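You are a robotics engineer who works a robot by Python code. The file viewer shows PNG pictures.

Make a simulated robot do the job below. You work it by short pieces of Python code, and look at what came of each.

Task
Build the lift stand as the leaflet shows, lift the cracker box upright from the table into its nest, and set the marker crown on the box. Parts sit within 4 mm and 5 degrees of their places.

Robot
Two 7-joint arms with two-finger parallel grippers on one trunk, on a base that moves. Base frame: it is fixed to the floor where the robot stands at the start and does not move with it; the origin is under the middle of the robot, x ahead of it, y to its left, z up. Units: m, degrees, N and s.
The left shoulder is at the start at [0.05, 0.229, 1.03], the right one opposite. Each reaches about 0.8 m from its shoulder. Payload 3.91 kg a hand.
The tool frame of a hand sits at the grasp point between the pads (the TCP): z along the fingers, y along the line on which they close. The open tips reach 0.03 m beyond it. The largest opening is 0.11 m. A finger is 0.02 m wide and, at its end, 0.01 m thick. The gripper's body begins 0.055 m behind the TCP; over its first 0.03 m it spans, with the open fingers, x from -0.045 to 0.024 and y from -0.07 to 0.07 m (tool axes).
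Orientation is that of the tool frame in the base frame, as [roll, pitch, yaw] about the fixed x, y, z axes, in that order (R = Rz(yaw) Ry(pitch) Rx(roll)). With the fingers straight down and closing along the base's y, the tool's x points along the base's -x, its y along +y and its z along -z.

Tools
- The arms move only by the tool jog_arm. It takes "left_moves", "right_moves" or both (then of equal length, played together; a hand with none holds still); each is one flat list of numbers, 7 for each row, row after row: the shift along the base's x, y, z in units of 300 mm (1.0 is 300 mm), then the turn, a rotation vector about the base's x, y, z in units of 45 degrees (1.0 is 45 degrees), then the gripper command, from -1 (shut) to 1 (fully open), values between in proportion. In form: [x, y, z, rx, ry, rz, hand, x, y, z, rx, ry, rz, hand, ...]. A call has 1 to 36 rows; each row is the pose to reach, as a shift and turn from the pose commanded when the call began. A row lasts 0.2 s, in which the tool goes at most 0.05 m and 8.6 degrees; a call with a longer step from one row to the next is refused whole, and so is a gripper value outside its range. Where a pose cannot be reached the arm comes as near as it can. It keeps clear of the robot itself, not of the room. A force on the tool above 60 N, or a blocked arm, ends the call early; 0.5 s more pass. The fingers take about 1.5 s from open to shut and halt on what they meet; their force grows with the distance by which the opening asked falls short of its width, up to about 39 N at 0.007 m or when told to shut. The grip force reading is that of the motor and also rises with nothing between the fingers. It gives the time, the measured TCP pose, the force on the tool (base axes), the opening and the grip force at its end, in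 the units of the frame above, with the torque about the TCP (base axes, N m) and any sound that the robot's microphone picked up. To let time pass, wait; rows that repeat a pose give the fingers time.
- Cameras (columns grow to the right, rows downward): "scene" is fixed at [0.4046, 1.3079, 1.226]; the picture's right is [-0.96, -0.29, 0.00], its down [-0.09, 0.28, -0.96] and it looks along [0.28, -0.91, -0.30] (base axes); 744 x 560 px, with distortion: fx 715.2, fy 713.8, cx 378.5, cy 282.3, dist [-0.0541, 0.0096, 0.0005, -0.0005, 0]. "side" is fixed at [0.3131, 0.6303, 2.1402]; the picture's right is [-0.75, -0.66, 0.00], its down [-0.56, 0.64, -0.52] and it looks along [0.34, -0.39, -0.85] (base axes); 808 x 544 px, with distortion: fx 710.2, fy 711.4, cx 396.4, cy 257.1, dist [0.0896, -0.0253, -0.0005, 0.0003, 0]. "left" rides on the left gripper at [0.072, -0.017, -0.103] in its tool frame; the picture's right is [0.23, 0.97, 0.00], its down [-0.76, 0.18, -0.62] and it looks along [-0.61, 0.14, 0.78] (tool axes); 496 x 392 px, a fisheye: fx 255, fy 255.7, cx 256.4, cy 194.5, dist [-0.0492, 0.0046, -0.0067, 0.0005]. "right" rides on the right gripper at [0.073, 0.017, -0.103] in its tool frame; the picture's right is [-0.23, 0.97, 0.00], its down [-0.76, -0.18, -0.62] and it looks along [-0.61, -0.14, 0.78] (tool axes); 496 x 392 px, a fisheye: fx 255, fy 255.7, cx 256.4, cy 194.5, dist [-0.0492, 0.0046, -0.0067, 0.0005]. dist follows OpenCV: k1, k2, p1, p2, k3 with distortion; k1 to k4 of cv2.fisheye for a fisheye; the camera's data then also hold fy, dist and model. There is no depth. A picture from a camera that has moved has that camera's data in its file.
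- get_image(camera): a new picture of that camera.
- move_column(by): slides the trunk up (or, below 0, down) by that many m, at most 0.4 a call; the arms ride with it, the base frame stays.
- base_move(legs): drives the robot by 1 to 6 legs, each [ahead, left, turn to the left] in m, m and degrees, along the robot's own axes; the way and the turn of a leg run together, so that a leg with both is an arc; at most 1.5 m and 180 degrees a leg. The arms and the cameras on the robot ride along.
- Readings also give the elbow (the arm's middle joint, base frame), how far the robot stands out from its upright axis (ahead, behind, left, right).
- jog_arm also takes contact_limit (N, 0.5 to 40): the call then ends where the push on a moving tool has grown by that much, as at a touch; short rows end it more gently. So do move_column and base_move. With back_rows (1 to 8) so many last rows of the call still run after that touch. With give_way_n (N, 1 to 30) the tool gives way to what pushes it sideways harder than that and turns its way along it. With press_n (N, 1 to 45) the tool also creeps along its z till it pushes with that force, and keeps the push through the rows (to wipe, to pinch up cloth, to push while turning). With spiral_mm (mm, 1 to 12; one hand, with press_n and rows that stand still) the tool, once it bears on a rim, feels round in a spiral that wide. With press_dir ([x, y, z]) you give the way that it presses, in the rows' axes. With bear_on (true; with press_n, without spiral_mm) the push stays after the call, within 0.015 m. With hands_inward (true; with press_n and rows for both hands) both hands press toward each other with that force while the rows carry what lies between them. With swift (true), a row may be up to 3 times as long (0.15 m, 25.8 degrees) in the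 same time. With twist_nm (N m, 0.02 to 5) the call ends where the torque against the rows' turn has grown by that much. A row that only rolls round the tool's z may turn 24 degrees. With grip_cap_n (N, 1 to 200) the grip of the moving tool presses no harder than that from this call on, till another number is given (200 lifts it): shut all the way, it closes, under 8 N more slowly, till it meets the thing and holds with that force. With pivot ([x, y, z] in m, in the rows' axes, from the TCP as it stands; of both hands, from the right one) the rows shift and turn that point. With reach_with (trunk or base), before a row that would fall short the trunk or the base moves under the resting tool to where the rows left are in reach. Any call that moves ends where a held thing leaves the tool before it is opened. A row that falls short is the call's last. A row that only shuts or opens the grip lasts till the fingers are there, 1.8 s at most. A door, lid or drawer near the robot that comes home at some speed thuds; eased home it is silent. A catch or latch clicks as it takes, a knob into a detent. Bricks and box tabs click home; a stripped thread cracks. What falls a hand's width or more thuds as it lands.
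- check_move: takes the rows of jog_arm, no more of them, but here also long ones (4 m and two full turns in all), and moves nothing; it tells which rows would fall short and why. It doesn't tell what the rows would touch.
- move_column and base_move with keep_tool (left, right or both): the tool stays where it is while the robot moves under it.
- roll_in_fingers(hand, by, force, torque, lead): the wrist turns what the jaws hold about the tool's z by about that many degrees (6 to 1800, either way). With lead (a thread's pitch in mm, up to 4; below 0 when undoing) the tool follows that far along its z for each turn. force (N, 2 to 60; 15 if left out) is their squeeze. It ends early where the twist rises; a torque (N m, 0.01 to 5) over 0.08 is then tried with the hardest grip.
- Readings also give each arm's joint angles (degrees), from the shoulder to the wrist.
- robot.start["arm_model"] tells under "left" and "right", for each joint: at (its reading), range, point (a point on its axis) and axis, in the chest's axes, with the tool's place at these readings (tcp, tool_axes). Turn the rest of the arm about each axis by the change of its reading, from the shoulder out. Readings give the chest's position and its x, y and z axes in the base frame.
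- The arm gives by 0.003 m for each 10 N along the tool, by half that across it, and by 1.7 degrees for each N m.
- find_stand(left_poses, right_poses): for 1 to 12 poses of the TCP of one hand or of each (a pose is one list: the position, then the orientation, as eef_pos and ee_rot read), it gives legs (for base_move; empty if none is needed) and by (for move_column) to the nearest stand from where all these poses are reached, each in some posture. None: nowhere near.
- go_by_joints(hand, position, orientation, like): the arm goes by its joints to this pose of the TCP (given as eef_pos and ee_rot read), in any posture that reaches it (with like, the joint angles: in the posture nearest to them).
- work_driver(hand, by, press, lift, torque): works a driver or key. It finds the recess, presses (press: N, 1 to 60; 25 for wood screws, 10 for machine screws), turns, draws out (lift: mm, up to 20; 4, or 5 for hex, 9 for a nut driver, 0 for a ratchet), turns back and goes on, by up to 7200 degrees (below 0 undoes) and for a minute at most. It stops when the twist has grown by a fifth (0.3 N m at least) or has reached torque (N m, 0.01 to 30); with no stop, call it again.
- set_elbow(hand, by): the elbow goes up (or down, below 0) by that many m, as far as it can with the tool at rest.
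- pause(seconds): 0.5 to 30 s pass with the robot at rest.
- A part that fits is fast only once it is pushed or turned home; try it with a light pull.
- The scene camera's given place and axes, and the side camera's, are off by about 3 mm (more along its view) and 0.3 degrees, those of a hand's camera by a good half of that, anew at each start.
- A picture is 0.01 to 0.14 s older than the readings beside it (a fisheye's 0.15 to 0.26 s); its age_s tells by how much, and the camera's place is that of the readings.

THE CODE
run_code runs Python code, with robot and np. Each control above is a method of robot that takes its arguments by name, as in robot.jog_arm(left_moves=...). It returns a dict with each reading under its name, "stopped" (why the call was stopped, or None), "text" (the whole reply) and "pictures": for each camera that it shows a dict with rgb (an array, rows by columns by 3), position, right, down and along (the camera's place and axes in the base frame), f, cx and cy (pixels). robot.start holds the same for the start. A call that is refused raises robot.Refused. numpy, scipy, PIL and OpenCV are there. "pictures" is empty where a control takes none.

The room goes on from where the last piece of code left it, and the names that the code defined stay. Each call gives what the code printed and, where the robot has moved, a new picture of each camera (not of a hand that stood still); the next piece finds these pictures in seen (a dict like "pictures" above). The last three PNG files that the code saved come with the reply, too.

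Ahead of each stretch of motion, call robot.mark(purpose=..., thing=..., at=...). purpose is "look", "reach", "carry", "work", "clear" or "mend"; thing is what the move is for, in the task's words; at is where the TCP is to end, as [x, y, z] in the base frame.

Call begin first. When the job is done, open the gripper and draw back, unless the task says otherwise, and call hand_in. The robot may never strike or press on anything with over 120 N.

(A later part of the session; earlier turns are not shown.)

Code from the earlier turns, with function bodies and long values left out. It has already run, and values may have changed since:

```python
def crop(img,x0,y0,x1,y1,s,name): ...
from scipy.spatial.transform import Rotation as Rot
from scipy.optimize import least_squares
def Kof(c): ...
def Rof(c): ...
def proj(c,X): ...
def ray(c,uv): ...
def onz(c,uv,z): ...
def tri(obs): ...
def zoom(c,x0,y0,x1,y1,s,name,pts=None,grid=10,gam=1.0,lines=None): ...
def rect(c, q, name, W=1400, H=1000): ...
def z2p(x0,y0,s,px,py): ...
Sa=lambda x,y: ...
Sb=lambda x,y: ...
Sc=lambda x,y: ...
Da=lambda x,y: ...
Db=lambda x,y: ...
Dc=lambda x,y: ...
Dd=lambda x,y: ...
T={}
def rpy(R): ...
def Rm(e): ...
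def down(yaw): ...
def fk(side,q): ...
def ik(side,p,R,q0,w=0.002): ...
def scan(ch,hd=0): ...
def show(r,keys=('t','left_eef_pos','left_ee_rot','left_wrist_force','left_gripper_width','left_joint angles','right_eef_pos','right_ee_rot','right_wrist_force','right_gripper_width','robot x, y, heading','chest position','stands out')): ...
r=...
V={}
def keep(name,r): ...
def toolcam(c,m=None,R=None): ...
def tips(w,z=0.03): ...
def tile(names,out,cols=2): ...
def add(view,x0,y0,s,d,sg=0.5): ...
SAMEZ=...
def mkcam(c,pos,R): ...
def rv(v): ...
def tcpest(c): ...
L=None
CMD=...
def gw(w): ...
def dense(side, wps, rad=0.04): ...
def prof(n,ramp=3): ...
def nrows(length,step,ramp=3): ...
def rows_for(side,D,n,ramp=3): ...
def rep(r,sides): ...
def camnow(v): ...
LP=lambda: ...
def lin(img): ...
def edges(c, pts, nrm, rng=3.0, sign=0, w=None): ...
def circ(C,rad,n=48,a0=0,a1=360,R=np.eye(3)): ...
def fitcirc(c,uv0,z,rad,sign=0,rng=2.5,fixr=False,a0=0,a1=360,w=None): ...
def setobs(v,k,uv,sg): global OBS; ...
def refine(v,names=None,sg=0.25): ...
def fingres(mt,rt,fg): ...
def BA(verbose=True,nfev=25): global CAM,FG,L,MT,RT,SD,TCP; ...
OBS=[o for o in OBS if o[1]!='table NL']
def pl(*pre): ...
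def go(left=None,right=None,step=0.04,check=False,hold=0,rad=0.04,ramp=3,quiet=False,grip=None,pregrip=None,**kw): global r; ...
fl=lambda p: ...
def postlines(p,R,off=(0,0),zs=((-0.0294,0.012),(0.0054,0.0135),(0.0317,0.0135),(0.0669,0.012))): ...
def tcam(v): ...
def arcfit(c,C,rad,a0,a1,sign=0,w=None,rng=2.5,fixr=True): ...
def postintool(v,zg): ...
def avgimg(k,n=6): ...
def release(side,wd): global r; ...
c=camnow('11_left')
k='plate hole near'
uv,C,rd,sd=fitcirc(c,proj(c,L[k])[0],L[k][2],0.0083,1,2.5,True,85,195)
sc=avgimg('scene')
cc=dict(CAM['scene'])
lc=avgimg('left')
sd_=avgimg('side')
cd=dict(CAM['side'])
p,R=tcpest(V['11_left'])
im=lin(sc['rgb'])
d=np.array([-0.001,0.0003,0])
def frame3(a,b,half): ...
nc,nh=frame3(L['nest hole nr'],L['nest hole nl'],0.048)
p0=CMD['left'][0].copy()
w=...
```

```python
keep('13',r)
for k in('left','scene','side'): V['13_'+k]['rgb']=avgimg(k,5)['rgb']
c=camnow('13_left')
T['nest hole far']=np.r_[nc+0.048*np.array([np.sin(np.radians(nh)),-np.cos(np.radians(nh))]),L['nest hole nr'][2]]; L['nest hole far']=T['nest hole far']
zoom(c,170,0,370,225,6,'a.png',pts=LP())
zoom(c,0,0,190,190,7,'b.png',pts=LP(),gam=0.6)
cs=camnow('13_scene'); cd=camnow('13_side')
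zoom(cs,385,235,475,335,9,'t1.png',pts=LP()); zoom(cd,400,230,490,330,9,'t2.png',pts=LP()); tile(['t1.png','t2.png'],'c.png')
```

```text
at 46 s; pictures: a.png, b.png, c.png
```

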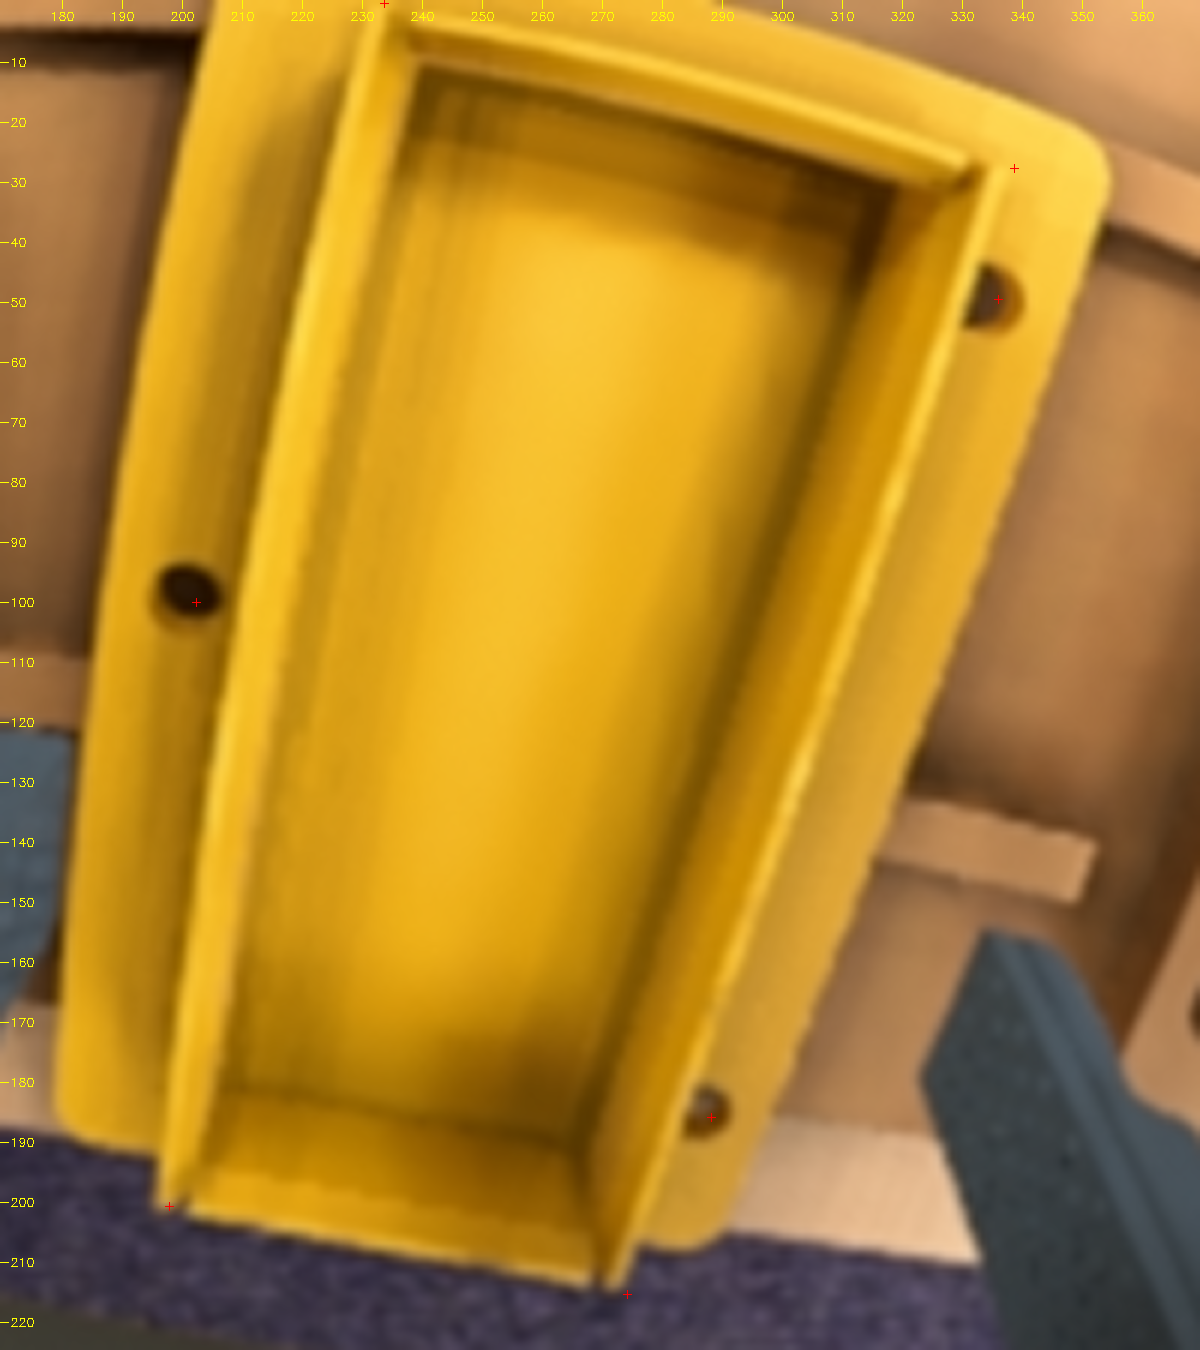

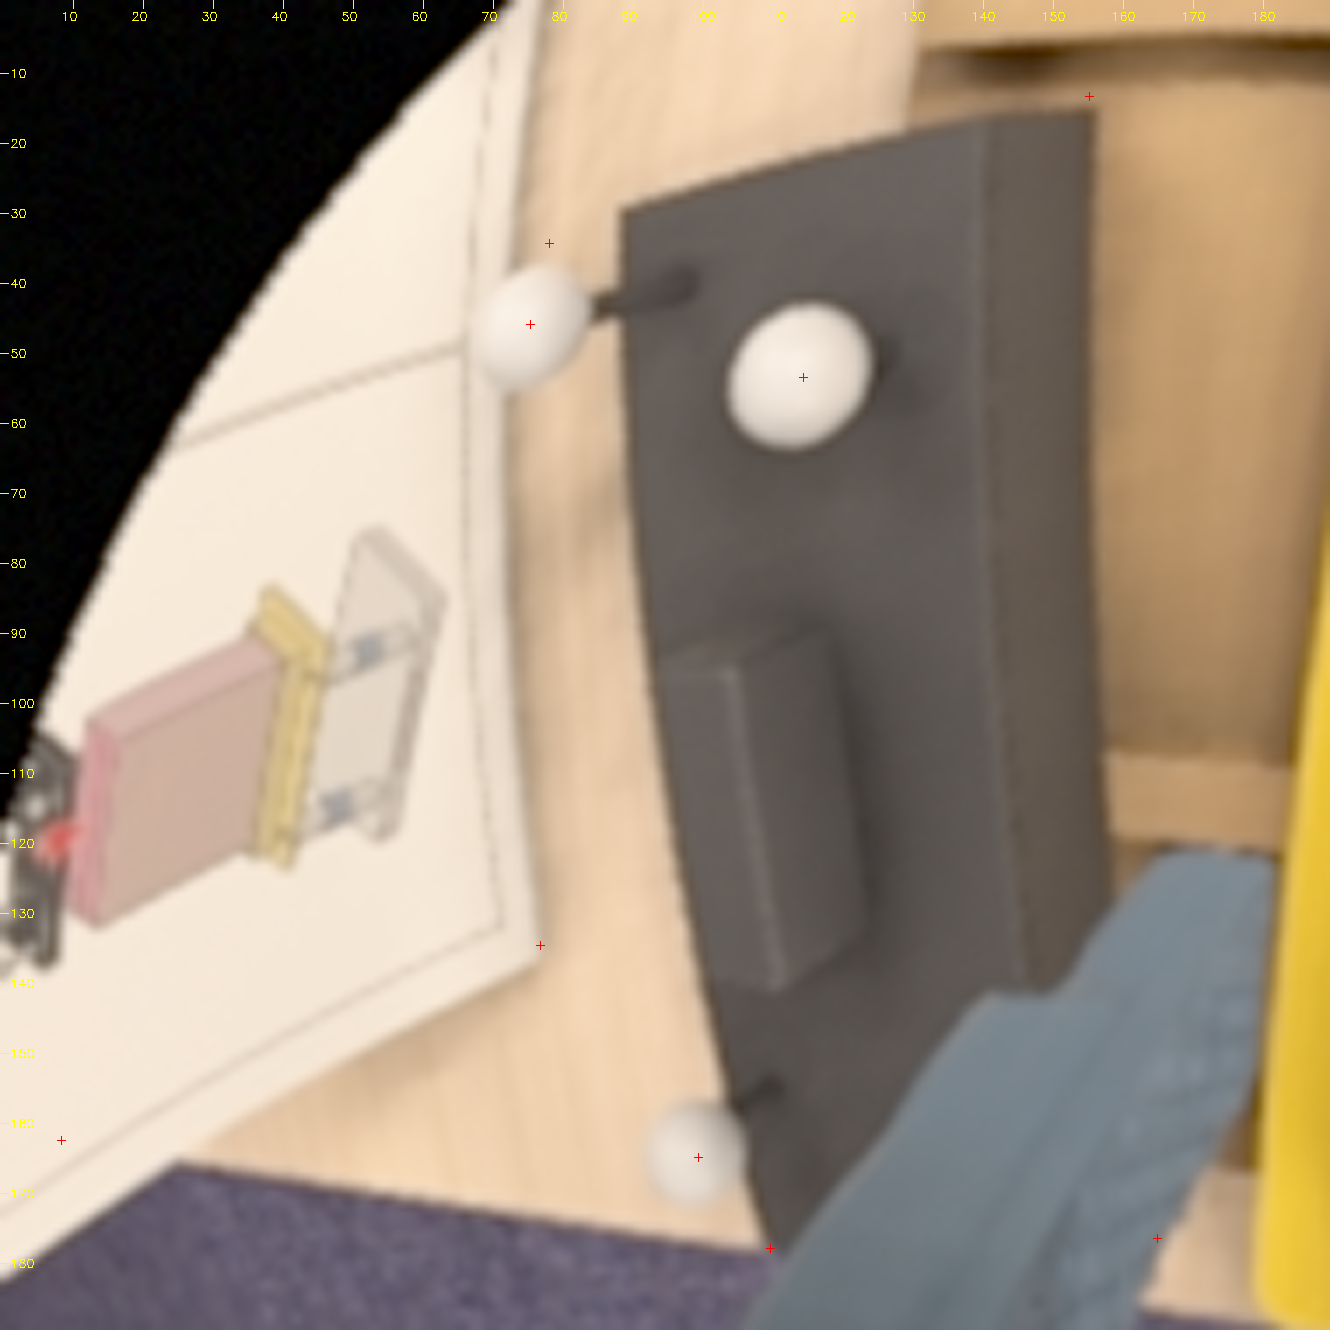

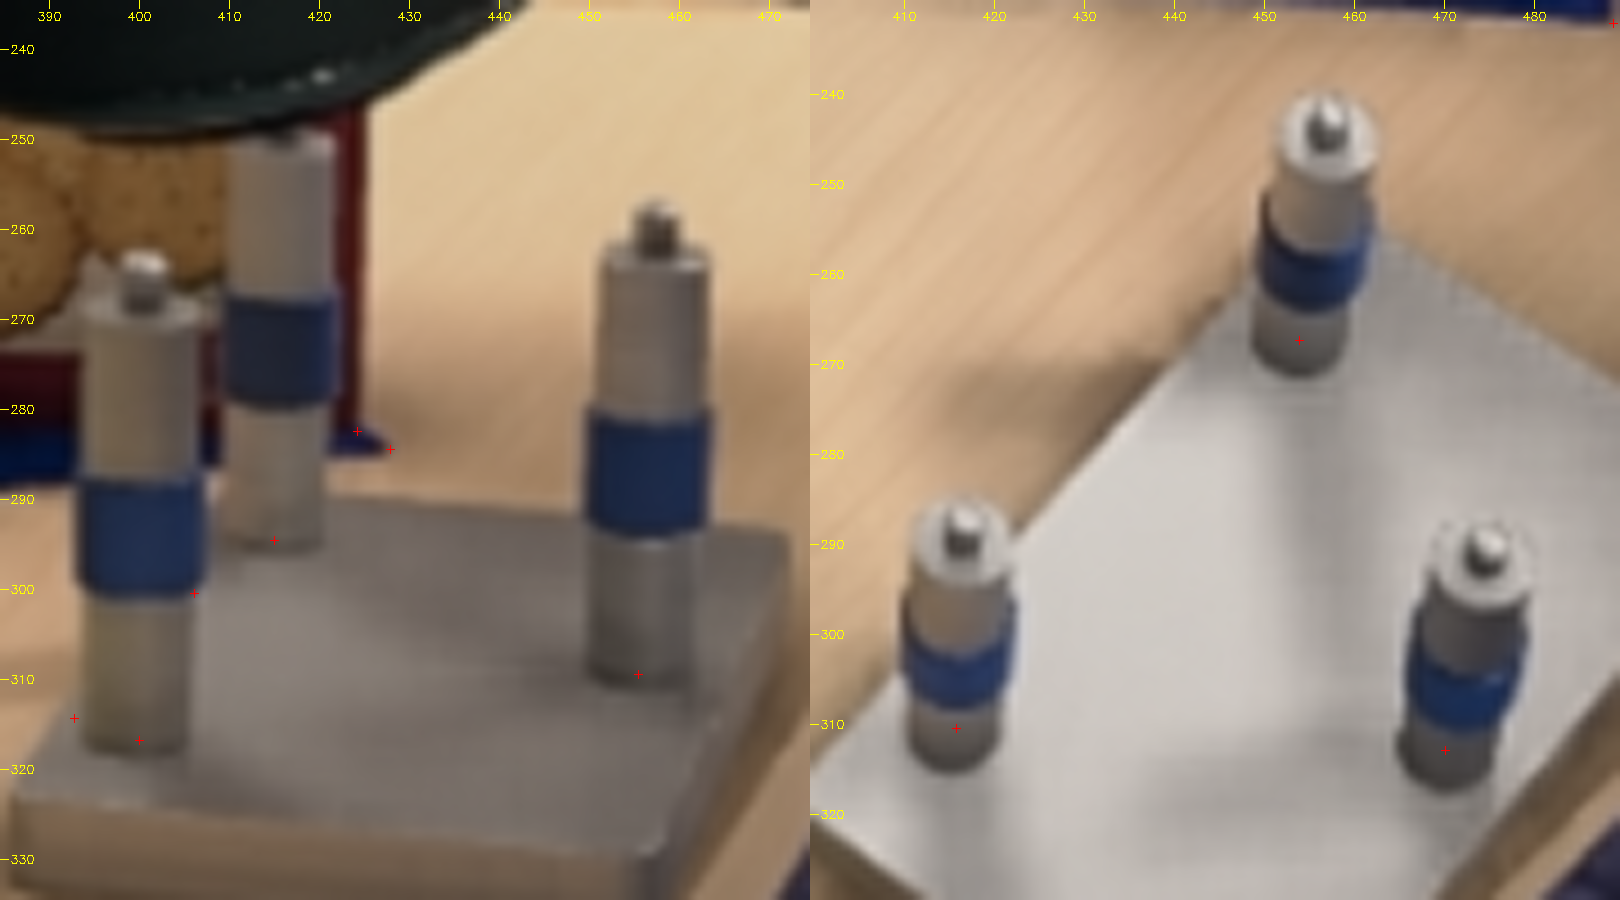

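```python
c=camnow('13_left')
for k,a0,a1 in(('nest hole nr',60,300),('nest hole nl',60,300),('nest hole far',0,360)):
    uv,C,rd,sd=fitcirc(c,proj(c,L[k])[0]+[-1.3,0],L[k][2],0.0056,1,1.5,True,a0,a1); print(k,uv,C,rd,sd,L[k])
T['rack hole 1']=L['rack hole 1']=np.r_[L['post1 sh'][:2],0.7595]
for kk in('rack hole 1','rack hole 2','rack hole 3'):
    uv,C,rd,sd=fitcirc(c,proj(c,L[kk])[0],L[kk][2],0.009,1); print(kk,uv,C,rd,sd,L[kk]); setobs('13_left',kk,uv,0.3)
    for v in('13_side','13_scene'):
        cc=camnow(v); uv,C,rd,sd=fitcirc(cc,proj(cc,L[kk])[0],L[kk][2],0.009,1,1.2,v=='13_scene'); print('  ',v,uv,C,rd,sd); setobs(v,kk,uv,0.25)
add('13_left',170,0,6,{'nest hole nr':(988,299),'nest hole nl':(703,1112),'nest hole far':(186,599)},0.4)
add('13_left',0,0,7,{'ball FR':(529,329),'ball NR':(800,376),'ball FL':(696,1152),'crown NRbot':(1097,111,1.0)},0.35)
OBS=[o for o in OBS if not o[1].startswith('nest wall')]; SAMEZ[4]=(['rack hole 1','rack hole 2','rack hole 3'],0.0001); SAMEZ[2]=(['nest hole nl','nest hole nr','nest hole far'],0.0002)
def dist(a,b,d,sg=0.0002): return lambda Lm,tc,cam:(np.linalg.norm(Lm[a]-Lm[b])-d)/sg
def samed(a,b,c,d,sg=0.0002): return lambda Lm,tc,cam:(np.linalg.norm(Lm[a]-Lm[b])-np.linalg.norm(Lm[c]-Lm[d]))/sg
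EXTRA=[samed('nest hole nl','nest hole nr','plate hole far-left','plate hole far-right'),samed('nest hole nl','nest hole far','nest hole nr','nest hole far'),samed('plate hole far-left','plate hole near','plate hole far-right','plate hole near'),samed('nest hole nl','nest hole far','plate hole far-left','plate hole near')]
BA(); pl('plate','rack','nest','ball')
p,R=TCP['13_left']; print(p,rpy(R))
cd=camnow('13_side')
for k in('plate hole far-left','plate hole far-right','plate hole near'):
    top=L[k]+[0,0,0.096]; uv,C,rd,sd=fitcirc(cd,proj(cd,top)[0],top[2],0.012,-1,1.2,True,-90+140-110,-90+140+110); print(k,C,(C-top)*1000,sd)
```

```text
nest hole nr [333.9002  49.3426] [0.7714 0.2866 0.7618] 0.0056 0.27174633933604736 [0.7697 0.2863 0.7618]
nest hole nl [286.1267 185.0112] [0.7828 0.4259 0.7619] 0.0056 0.23341269546935892 [0.7806 0.4266 0.7619]
nest hole far [200.5788  99.3781] [0.8723 0.3486 0.7618] 0.0056 0.5692757458212616 [0.8709 0.349  0.7618]
rack hole 1 [375.5264 167.3174] [0.6922 0.3898 0.7595] 0.009212787576530166 0.07791826346517848 [0.6902 0.3901 0.7595]
   13_side [331.109  435.2935] [0.691  0.3902 0.7595] 0.00921365898903384 0.11217819094072849
   13_scene [377.4735 389.8708] [0.6905 0.3892 0.7595] 0.009 0.0907436497844018
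rack hole 2 [400.8825 107.9948] [0.6899 0.3199 0.7595] 0.009099643499542816 0.09081766497061317 [0.6881 0.3197 0.7595]
   13_side [356.3522 409.9597] [0.6886 0.3203 0.7595] 0.009159710099841735 0.09908480286275893
   13_scene [392.0525 371.3019] [0.6883 0.3194 0.7595] 0.009 0.1017965282937509
rack hole 3 [421.4753  45.0046] [0.6878 0.2502 0.7598] 0.009066758901533491 0.07282129264097922 [0.6858 0.2497 0.7598]
   13_side [380.5909 385.7092] [0.6861 0.2504 0.7598] 0.009344864415704307 0.07846045200544842
   13_scene [405.0678 354.715 ] [0.686  0.25   0.7598] 0.009 0.07624761936260296
scene [ 4.3 -2.8 -2.3  0.4  4.6  0.6] sd [1.6 1.8 1.8 1.2 1.9 1.3]
side [-0.3  0.1  0.6 -0.2  2.7  1. ] sd [2.3 2.2 2.1 1.5 1.6 1.2]
left [-1.5  0.5  1.5 -0.8  0.3  2.1] sd [0.5 0.3 0.9 1.2 1.6 1.1]
right [-0.1  0.8 -0.3 -1.2 -1.5  1.3] sd [0.7 0.5 1.1 1.8 2.  1.7]
finger [-0.66  0.   -0.29] cost 44.8
10_left [ 0.  -0.3 -0.5 -0.4  0.  -0.1]
13_left [-0.6 -0.3  0.6 -0.1  0.1  0. ]
1_left [-6.2 -0.6 -0.6 -1.1 -3.3 -3.2]
1_right [-5.6 -0.9  2.1 -2.9  1.2 -2.9]
2_left [-0.8  0.4 -0.9  0.1  0.3  0. ]
2_right [ 0.1  0.1  0.1  0.3 -0.2 -0.3]
3_left [ 0.9  0.6  0.   0.1 -0.1  0.5]
4_left [ 0.6 -0.1  0.1  0.  -0.2 -0.2]
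5_left [-0.1 -0.8 -0.4 -0.3 -0.   0. ]
6_left [-0.1  0.5 -0.2  0.2  0.  -0.1]
7_left [ 0.2  0.2  2.2  0.3  0.1 -0.4]
9_left [-0.3 -0.2  0.  -0.   0.  -0.1]
  big 2_left nest hole nr [0.3 0.7]
ball FL [0.9733 0.4133 0.7803] [0.7 0.7 1.2]
ball FR [0.9815 0.2919 0.7886] [0.8 0.6 1.2]
ball NL [0.9414 0.4298 0.8096] [0.9 0.9 1.3]
ball NR [0.9408 0.3034 0.787 ] [0.7 0.5 1.2]
nest hole far [0.8713 0.3491 0.7611] [0.6 0.5 1. ]
nest hole nl [0.7812 0.4265 0.7612] [0.5 0.5 1. ]
nest hole nr [0.7702 0.2866 0.761 ] [0.5 0.4 1. ]
plate hole far-left [0.745  0.0717 0.757 ] [0.5 0.3 1. ]
plate hole far-right [ 0.7511 -0.0684  0.757 ] [0.6 0.4 1. ]
plate hole near [ 0.6523 -0.0025  0.757 ] [0.5 0.3 1. ]
rack hole 1 [0.691  0.3902 0.7591] [0.5 0.5 1. ]
rack hole 2 [0.6887 0.3201 0.759 ] [0.5 0.4 1. ]
rack hole 3 [0.6864 0.2502 0.7591] [0.4 0.4 1. ]
[0.8236 0.3527 0.8648] [np.float64(179.85), np.float64(-0.07), np.float64(-94.31)]
plate hole far-left [0.7436 0.0718 0.853 ] [-1.3634  0.1686  0.    ] 0.514381270072363
plate hole far-right [ 0.7496 -0.069   0.853 ] [-1.4979 -0.5263  0.    ] 0.41483652152613204
plate hole near [ 0.6515 -0.003   0.853 ] [-0.8345 -0.5229  0.    ] 0.34112683462559723
at 46 s; pictures: none, as the robot has not moved
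```

```python
CMD['left'][0]=np.array([0.8234,0.3527,0.865])
gN=np.array([0.8235,0.3528,0.7995])
robot.mark(purpose='reach',thing='nest of the lift stand',at=fl(gN))
go(left=[(gN,down(265.45),None)],step=0.022,ramp=2,grip=-1)
```

```text
t 48.3 stopped: None chest [0.3847, 0.0799, 1.1252]
  left [0.8235, 0.3523, 0.7989] [179.9, 0.0, -94.4] cmd [0.8235 0.3528 0.7995] F [-0.4, -0.6, -0.1] M [0.02, 0.01, -0.01] w 0.0738 38.9 q [65.2, 56.0, -82.6, 102.1, 73.7, -80.1, 132.3] elb [0.608, 0.5525, 1.0475]
  > left joints allow a turn about the tool's z of: [300.0, -40.0]
at 48 s; pictures: scene, left, side
```

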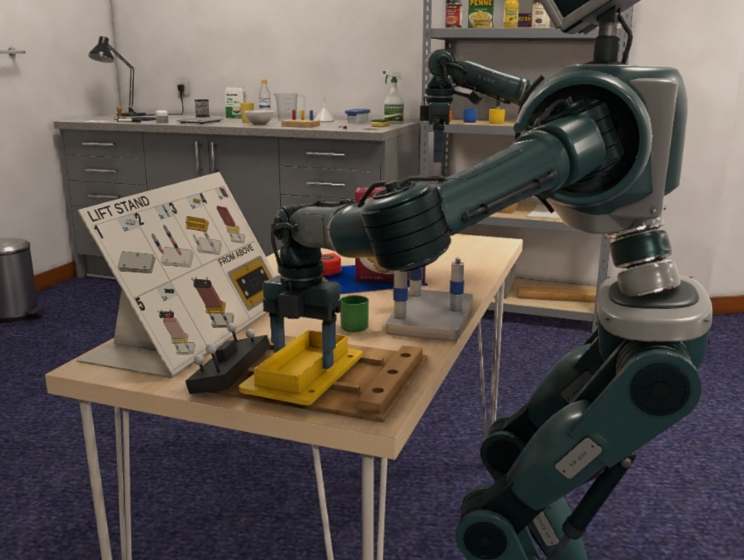

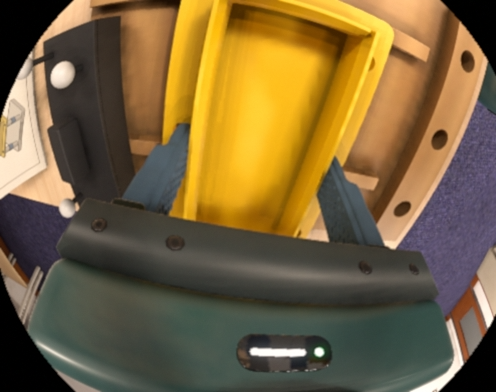

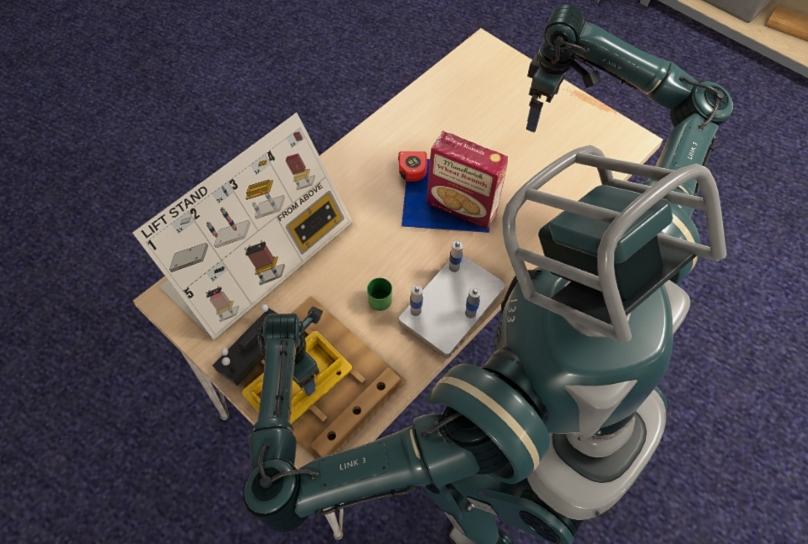

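```python
keep('14',r); c=camnow('14_left')
for kk in('rack hole 1','rack hole 2','rack hole 3'):
    uv,C,rd,sd=fitcirc(c,proj(c,L[kk])[0],L[kk][2],0.009,1); print(kk,uv,C,rd,sd,L[kk]); setobs('14_left',kk,uv,0.3)
pc,ph=frame3(L['plate hole far-right'],L['plate hole far-left'],-0.048); print(pc,ph)
w=[(gN+[0,0,0.05],None,None),([0.80,0.27,0.935],down(225),None),([0.745,0.11,0.945],down(140),None),(np.r_[pc,0.945],down(ph),None),(np.r_[pc,0.921],down(ph),None)]
go(left=w,step=0.042,rad=0.03,check=True)
robot.mark(purpose='carry',thing='nest, onto the three posts',at=fl(w[-1][0]))
go(left=w,step=0.042,rad=0.03)
```

```text
rack hole 1 [402.0035 208.7333] [0.69   0.3896 0.7591] 0.00924789772592741 0.06160002070218889 [0.691  0.3902 0.7591]
rack hole 2 [439.32   139.3752] [0.6878 0.3194 0.759 ] 0.009121874946649951 0.10095587605770794 [0.6887 0.3201 0.759 ]
rack hole 3 [467.4773  61.0829] [0.6855 0.2494 0.7591] 0.009102304256978293 0.09525496379243016 [0.6864 0.2502 0.7591]
[ 0.7001 -0.0005] 92.49442074260381
29 rows; every row is in reach
t 54.5 stopped: None chest [0.3851, 0.0792, 1.1229]
  left [0.6998, -0.001, 0.9211] [180.0, 0.1, 92.9] cmd [ 0.7001 -0.0005  0.921 ] F [0.5, 0.0, -2.8] M [0.01, -0.01, 0.01] w 0.0738 38.7 q [83.3, 1.6, -86.5, 104.0, 84.1, -94.8, 14.9] elb [0.7446, 0.2979, 1.0879]
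  > left joints allow a turn about the tool's z of: [180.0, -160.0]
at 55 s; pictures: scene, left, side
```

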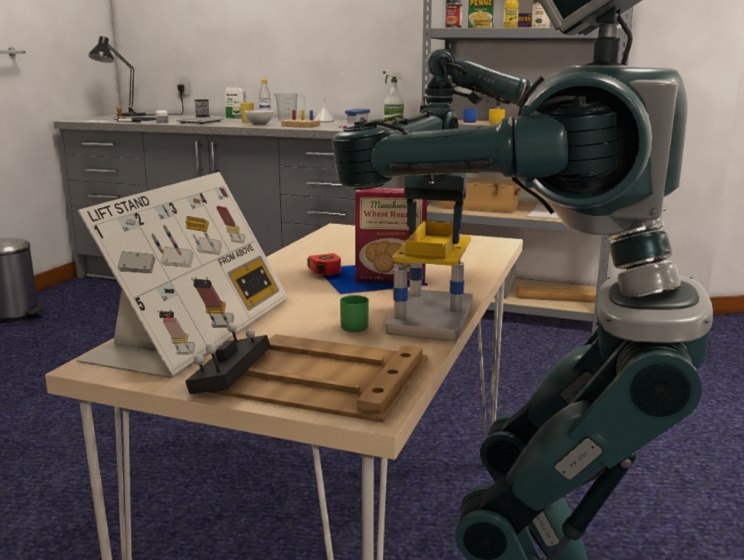

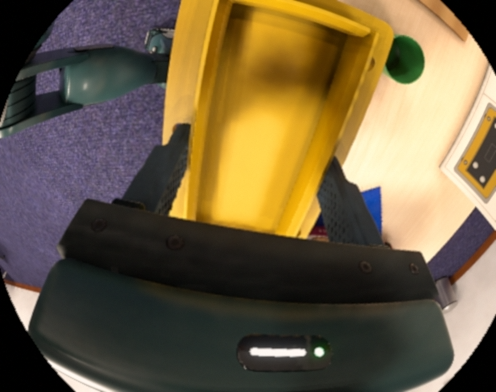

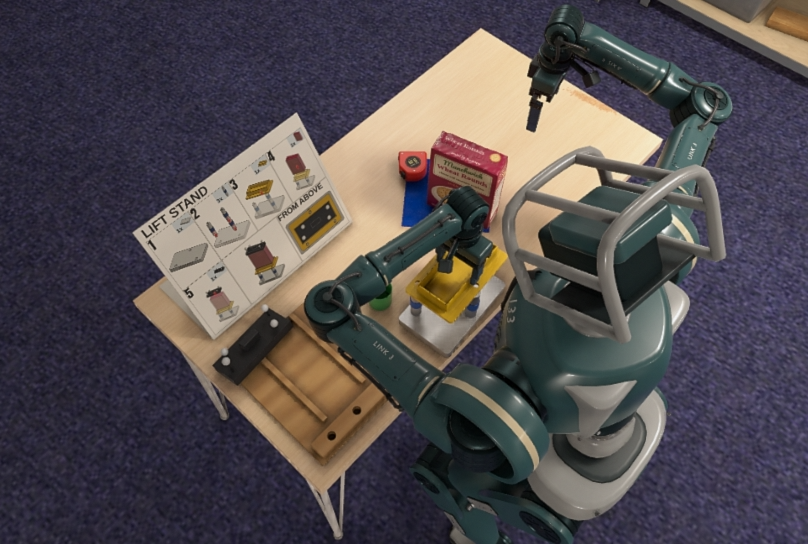

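```python
keep('15',r)
for k in('left','scene','side'): V['15_'+k]['rgb']=avgimg(k,5)['rgb']
BA(False)
def rrect(a,b,rad,z,n=6):
    pts=[]
    for i,(sx,sy) in enumerate(((1,1),(-1,1),(-1,-1),(1,-1))):
        for t in np.linspace(0,np.pi/2,n): pts.append([sx*(a-rad)+rad*np.cos(t+i*np.pi/2),sy*(b-rad)+rad*np.sin(t+i*np.pi/2),z])
    return np.array(pts+pts[:1])
def Rz(a): return Rot.from_euler('z',a,degrees=True).as_matrix()
# nest frame: origin at the flange top's middle, x along the length, +y toward the two-hole side
def nestlines(p,R,a=0.1,b=0.06):
    M=[rrect(a,b,0.008,0),rrect(a,b,0.008,-0.008),rrect(0.086,0.037,0.0005,0.029,2)]+[circ(np.array([x,y,0]),0.0056,19,0,380) for x,y in((.07,.048),(-.07,.048),(0,-.048))]
    return [m@R.T+p for m in M]
nc,nh=frame3(L['nest hole nr'],L['nest hole nl'],0.048); zn=L['nest hole nr'][2]
N0=(np.r_[nc,zn],Rz(nh)); print(N0[0],nh)
p14,R14=TCP['14_left']; NT=(R14.T@(N0[0]-p14),R14.T@N0[1]); print('nest in tool',NT[0],rpy(NT[1]))
p15,R15=tcpest(V['15_left']); N1=(p15+R15@NT[0],R15@NT[1]); print(N1[0],rpy(N1[1]))
zoom(camnow('0_side'),235,320,360,440,6,'t1.png',lines=nestlines(*N0)); zoom(camnow('0_scene'),235,315,365,415,6,'t2.png',lines=nestlines(*N0)); tile(['t1.png','t2.png'],'a.png')
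zoom(camnow('15_side'),395,235,515,335,11,'b.png',lines=nestlines(*N1)); zoom(camnow('15_scene'),380,205,480,295,13,'c.png',lines=nestlines(*N1))
```

```text
[0.8234 0.3526 0.7612] 85.51195261491235
nest in tool [0.0002 0.0003 0.0377] [np.float64(179.89), np.float64(0.01), np.float64(-179.93)]
[ 0.7007 -0.0005  0.8841] [np.float64(-0.01), np.float64(-0.12), np.float64(-87.29)]
at 55 s; pictures: a.png, b.png, c.png
```

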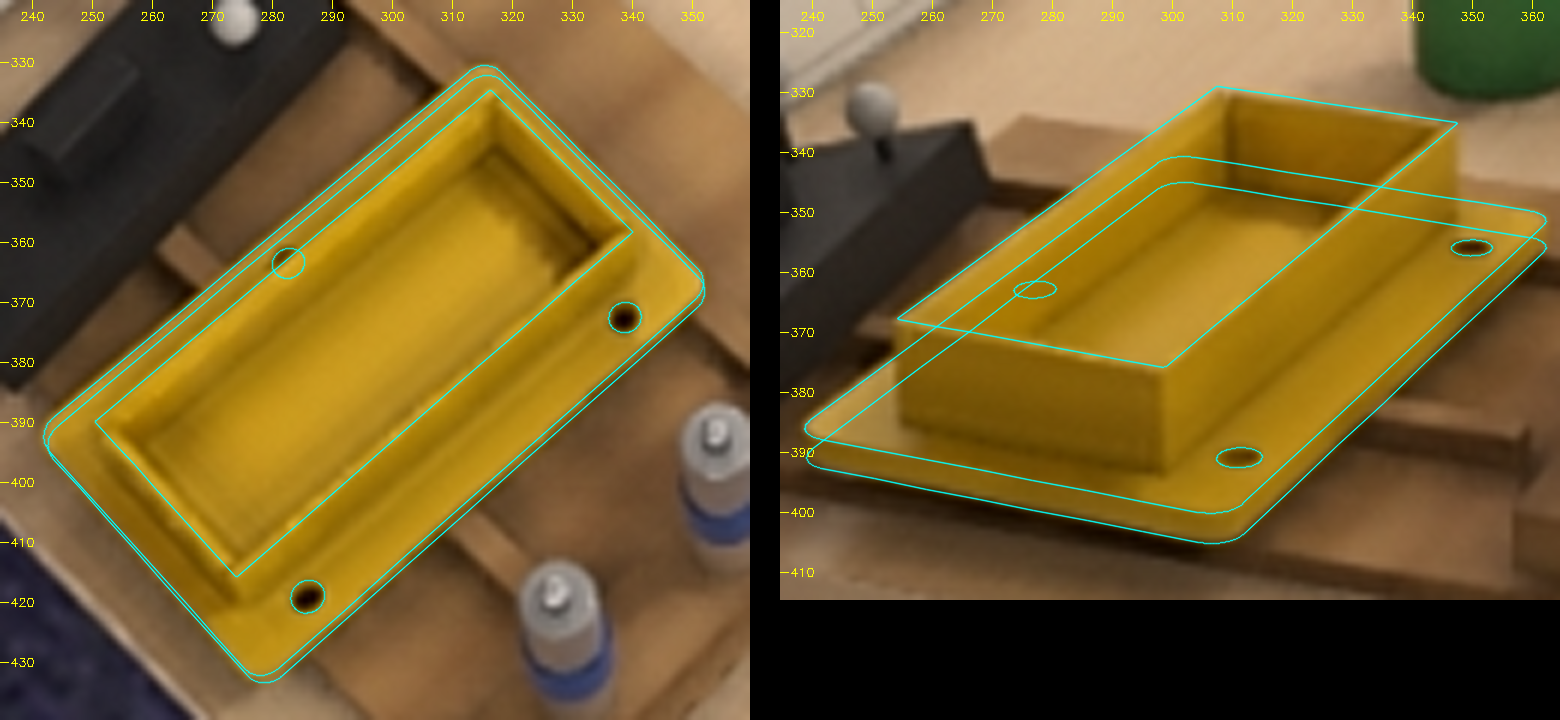

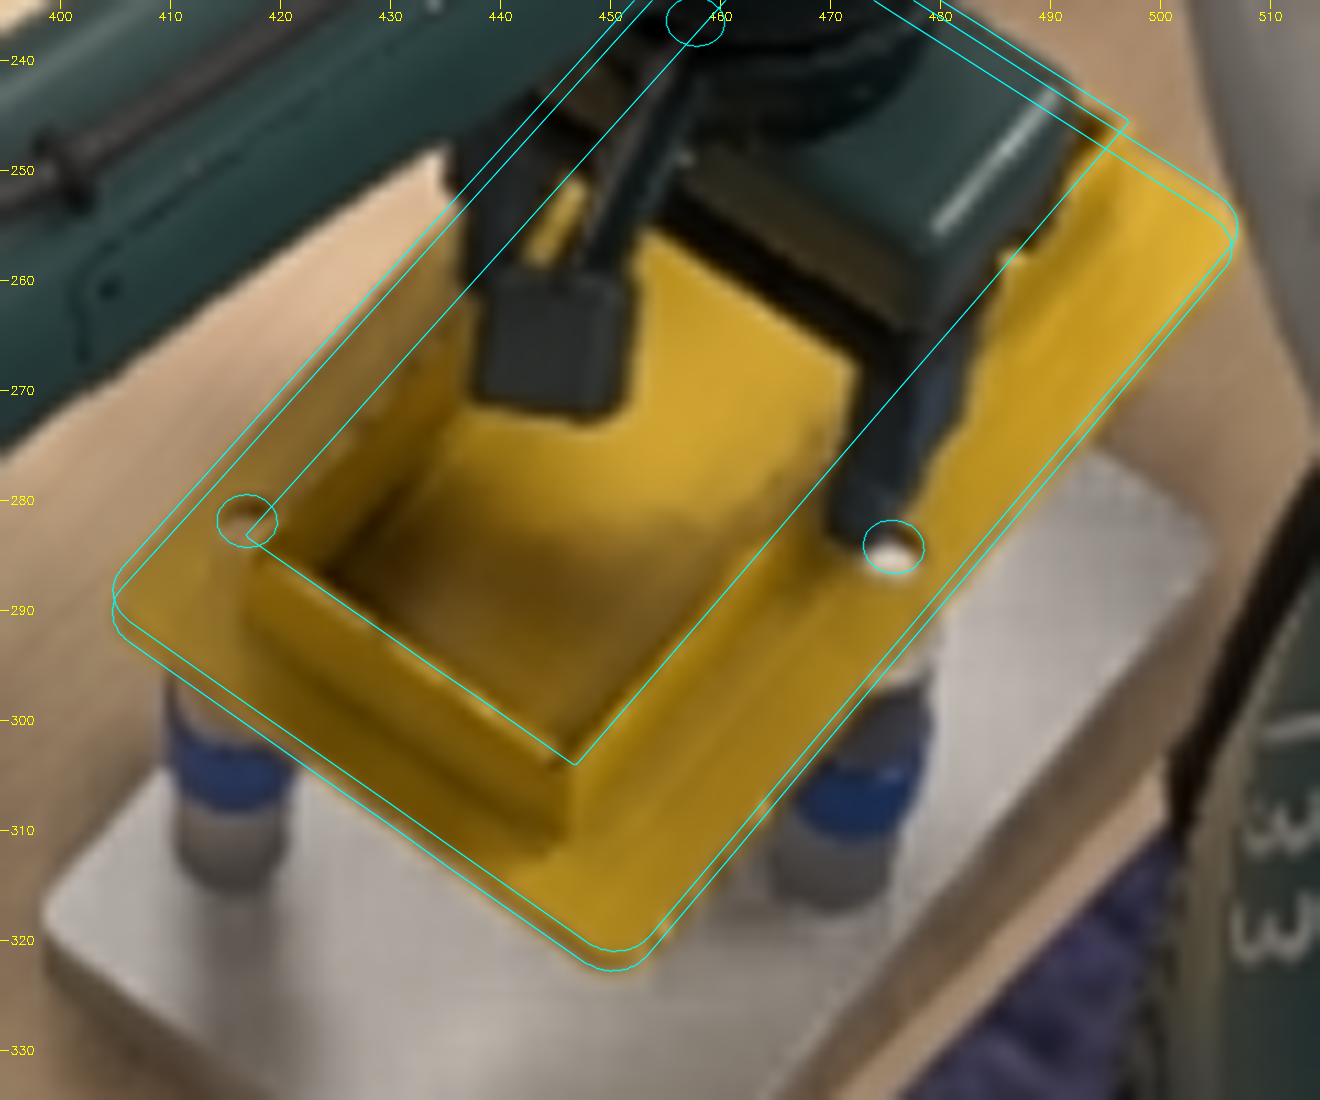

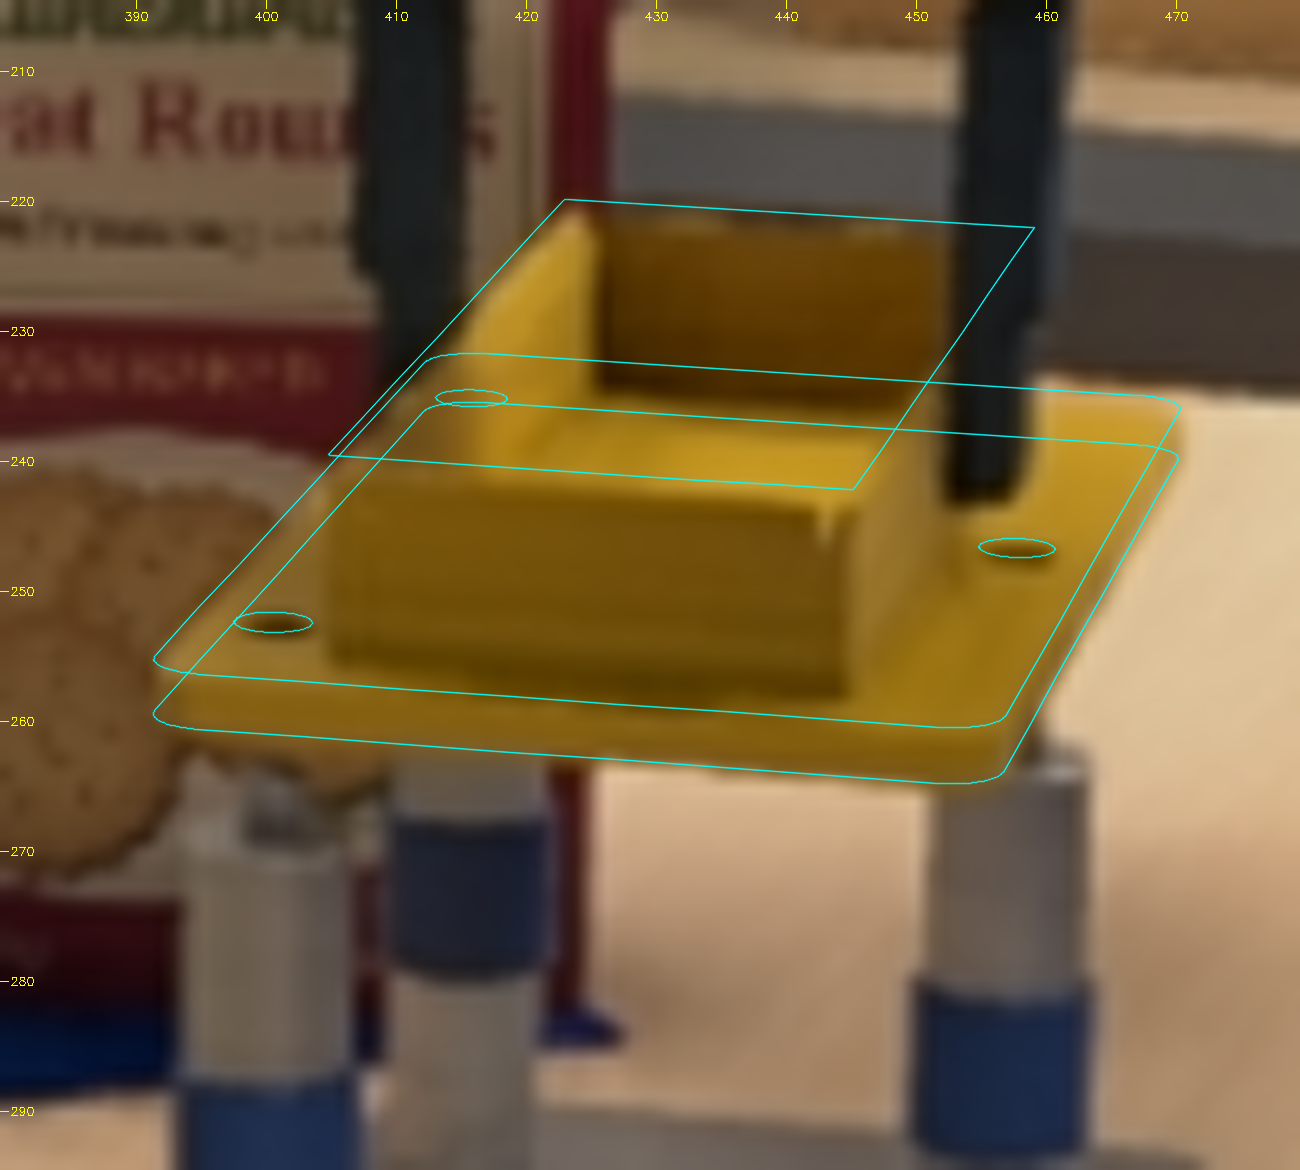

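```python
def seg(a,b,n=20): return np.linspace(a,b,n)
def edgeobs(c,X,rng=1.5,sign=0,w=None):
    p=proj(c,X); tg=np.gradient(p,axis=0); tg/=np.linalg.norm(tg,axis=1,keepdims=True); nn=np.c_[tg[:,1],-tg[:,0]]
    o,m=edges(c,p,nn,rng,sign,w); return p+nn*o[:,None],nn,m
def nestedges(a,b,t,which):
    d={'T+y':seg([-.085,b,0],[.085,b,0]),'T-y':seg([-.085,-b,0],[.085,-b,0]),'B+y':seg([-.085,b,-t],[.085,b,-t]),'B-y':seg([-.085,-b,-t],[.085,-b,-t]),
       'T+x':seg([a,-.05,0],[a,.05,0],14),'T-x':seg([-a,-.05,0],[-a,.05,0],14),'B+x':seg([a,-.05,-t],[a,.05,-t],14),'B-x':seg([-a,-.05,-t],[-a,.05,-t],14)}
    return [d[k][s] for k,s in which]
al=slice(None)
jobs=[('0_side',0,[('T-y',al),('B+y',al),('B+x',al),('T-x',al)]),('0_scene',0,[('B+y',al),('B+x',al),('T-y',slice(17,20)),('T-x',slice(11,14))]),
      ('13_left',0,[('T-y',slice(2,12)),('T+y',al)]),
      ('15_side',1,[('T+y',slice(0,8)),('B-y',al),('B-x',al),('T+x',slice(0,3))]),('15_scene',1,[('T+y',slice(0,5)),('B-y',al),('B-x',al),('T+x',slice(0,3))])]
def poses(x): return [N0,(N1[0]+x[3:6]/1000,rv(x[6:9]/100)@N1[1])]
x=np.r_[100,60,8,np.zeros(6)]
for it in range(3):
    E=[]
    for v,i,wh in jobs:
        c=camnow(v); p,R=poses(x)[i]
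        E.append([edgeobs(c,m@R.T+p) for m in nestedges(*(x[:3]/1000),wh)])
    def f(x,det=False):
        out=[]
        for (v,i,wh),Es in zip(jobs,E):
            c=camnow(v); p,R=poses(x)[i]
            for m,(e,nn,mg),w_ in zip(nestedges(*(x[:3]/1000),wh),Es,wh):
                rr=((proj(c,m@R.T+p)-e)*nn).sum(1); out.append(rr/0.3)
                if det: print(v,w_[0],np.median(rr).round(2),rr.std().round(2))
        return np.r_[np.concatenate(out),x[6:8]/0.15,x[3:6]/1.5,x[8]/0.5]
    x=least_squares(f,x,loss='soft_l1').x
f(x,True); print(x)
p,R=poses(x)[1]; print(p,rpy(R))
pc,ph=frame3(L['plate hole far-right'],L['plate hole far-left'],-0.048); print(pc,ph-180,L['plate hole near'])
```

```text
0_side T-y 0.2 0.06
0_side B+y 0.75 0.28
0_side B+x -0.04 0.32
0_side T-x 0.09 0.07
0_scene B+y 0.1 0.12
0_scene B+x 0.1 0.18
0_scene T-y 0.4 0.08
0_scene T-x -0.3 0.22
13_left T-y 0.61 0.11
13_left T+y 0.24 0.16
15_side T+y -0.2 0.06
15_side B-y 0.06 0.56
15_side B-x 0.03 0.48
15_side T+x -0.11 0.75
15_scene T+y -0.0 0.08
15_scene B-y 0.11 0.31
15_scene B-x -0.05 0.24
15_scene T+x 0.8 0.22
[99.998  59.786   7.2183 -0.5891 -0.0021 -1.1906 -0.458  -0.0464 -0.25  ]
[ 0.7001 -0.0005  0.8829] [np.float64(0.01), np.float64(-0.38), np.float64(-87.43)]
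[ 0.7    -0.0005] -87.50615250343182 [ 0.6523 -0.0025  0.7571]
at 55 s; pictures: none, as the robot has not moved
```

```python
p0=CMD['left'][0].copy()
robot.mark(purpose='carry',thing='nest, onto the three posts',at=fl(p0+[0,0,-0.022]))
go(left=[(p0+[0,0,-0.026],down(ph-0.1),None)],step=0.004,ramp=1,contact_limit=9)
```

```text
t 57.0 stopped: stopped in row 8 (left hand): the force on the tool changed by as much as was asked; the commanded pose now lies on the row's line, as far along as the tool got chest [0.3851, 0.0792, 1.1228]
  left [0.7017, -0.0002, 0.899] [179.8, 0.0, 92.4] cmd [ 0.7017 -0.0002  0.899 ] F [-0.3, -0.5, -2.8] M [0.02, 0.02, 0.05] w 0.0738 38.4 q [81.2, 1.7, -88.7, 103.6, 81.5, -93.1, 14.1] elb [0.7449, 0.2974, 1.0776]
  > left joints allow a turn about the tool's z of: [180.0, -160.0]
  > stopped in row 8 (left hand): the force on the tool changed by as much as was asked; the commanded pose now lies on the row's line, as far along as the tool got
at 57 s; pictures: scene, left, side
```

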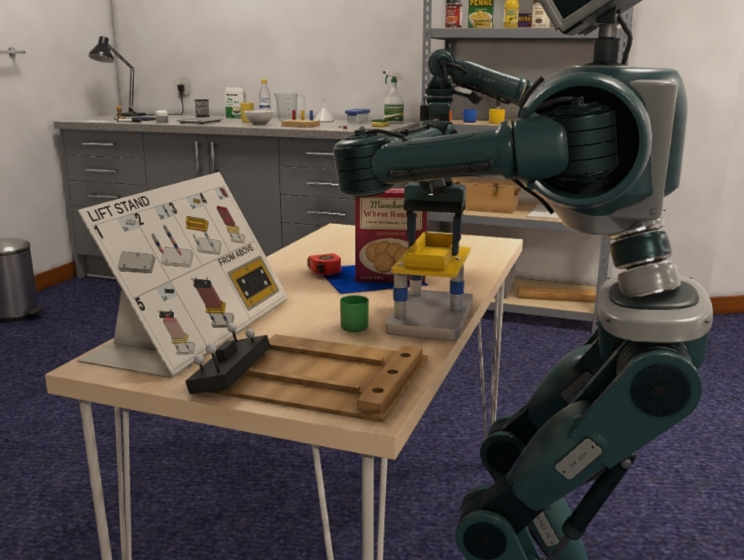

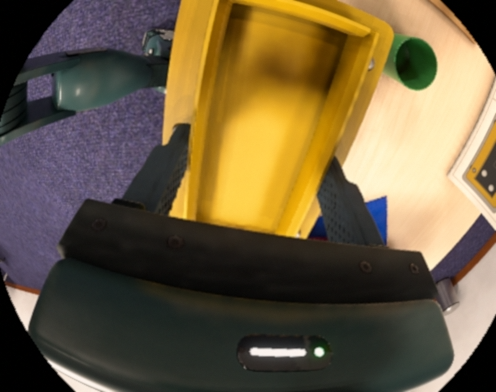

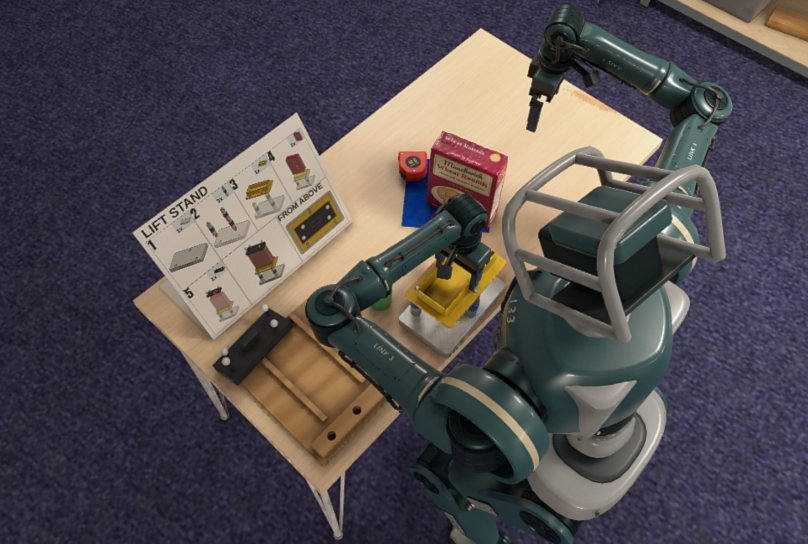

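```python
keep('16',r)
NF=(np.r_[pc,L['plate hole near'][2]+0.096+0.008],Rz(ph-180))
zoom(camnow('16_side'),395,235,515,335,8,'t1.png',lines=nestlines(*NF)[:1]); zoom(camnow('16_scene'),380,215,480,305,9,'t2.png',lines=nestlines(*NF)[:2]); tile(['t1.png','t2.png'],'a.png')
zoom(camnow('16_left'),270,20,410,250,5,'b.png')
```

```text
at 57 s; pictures: a.png, b.png
```

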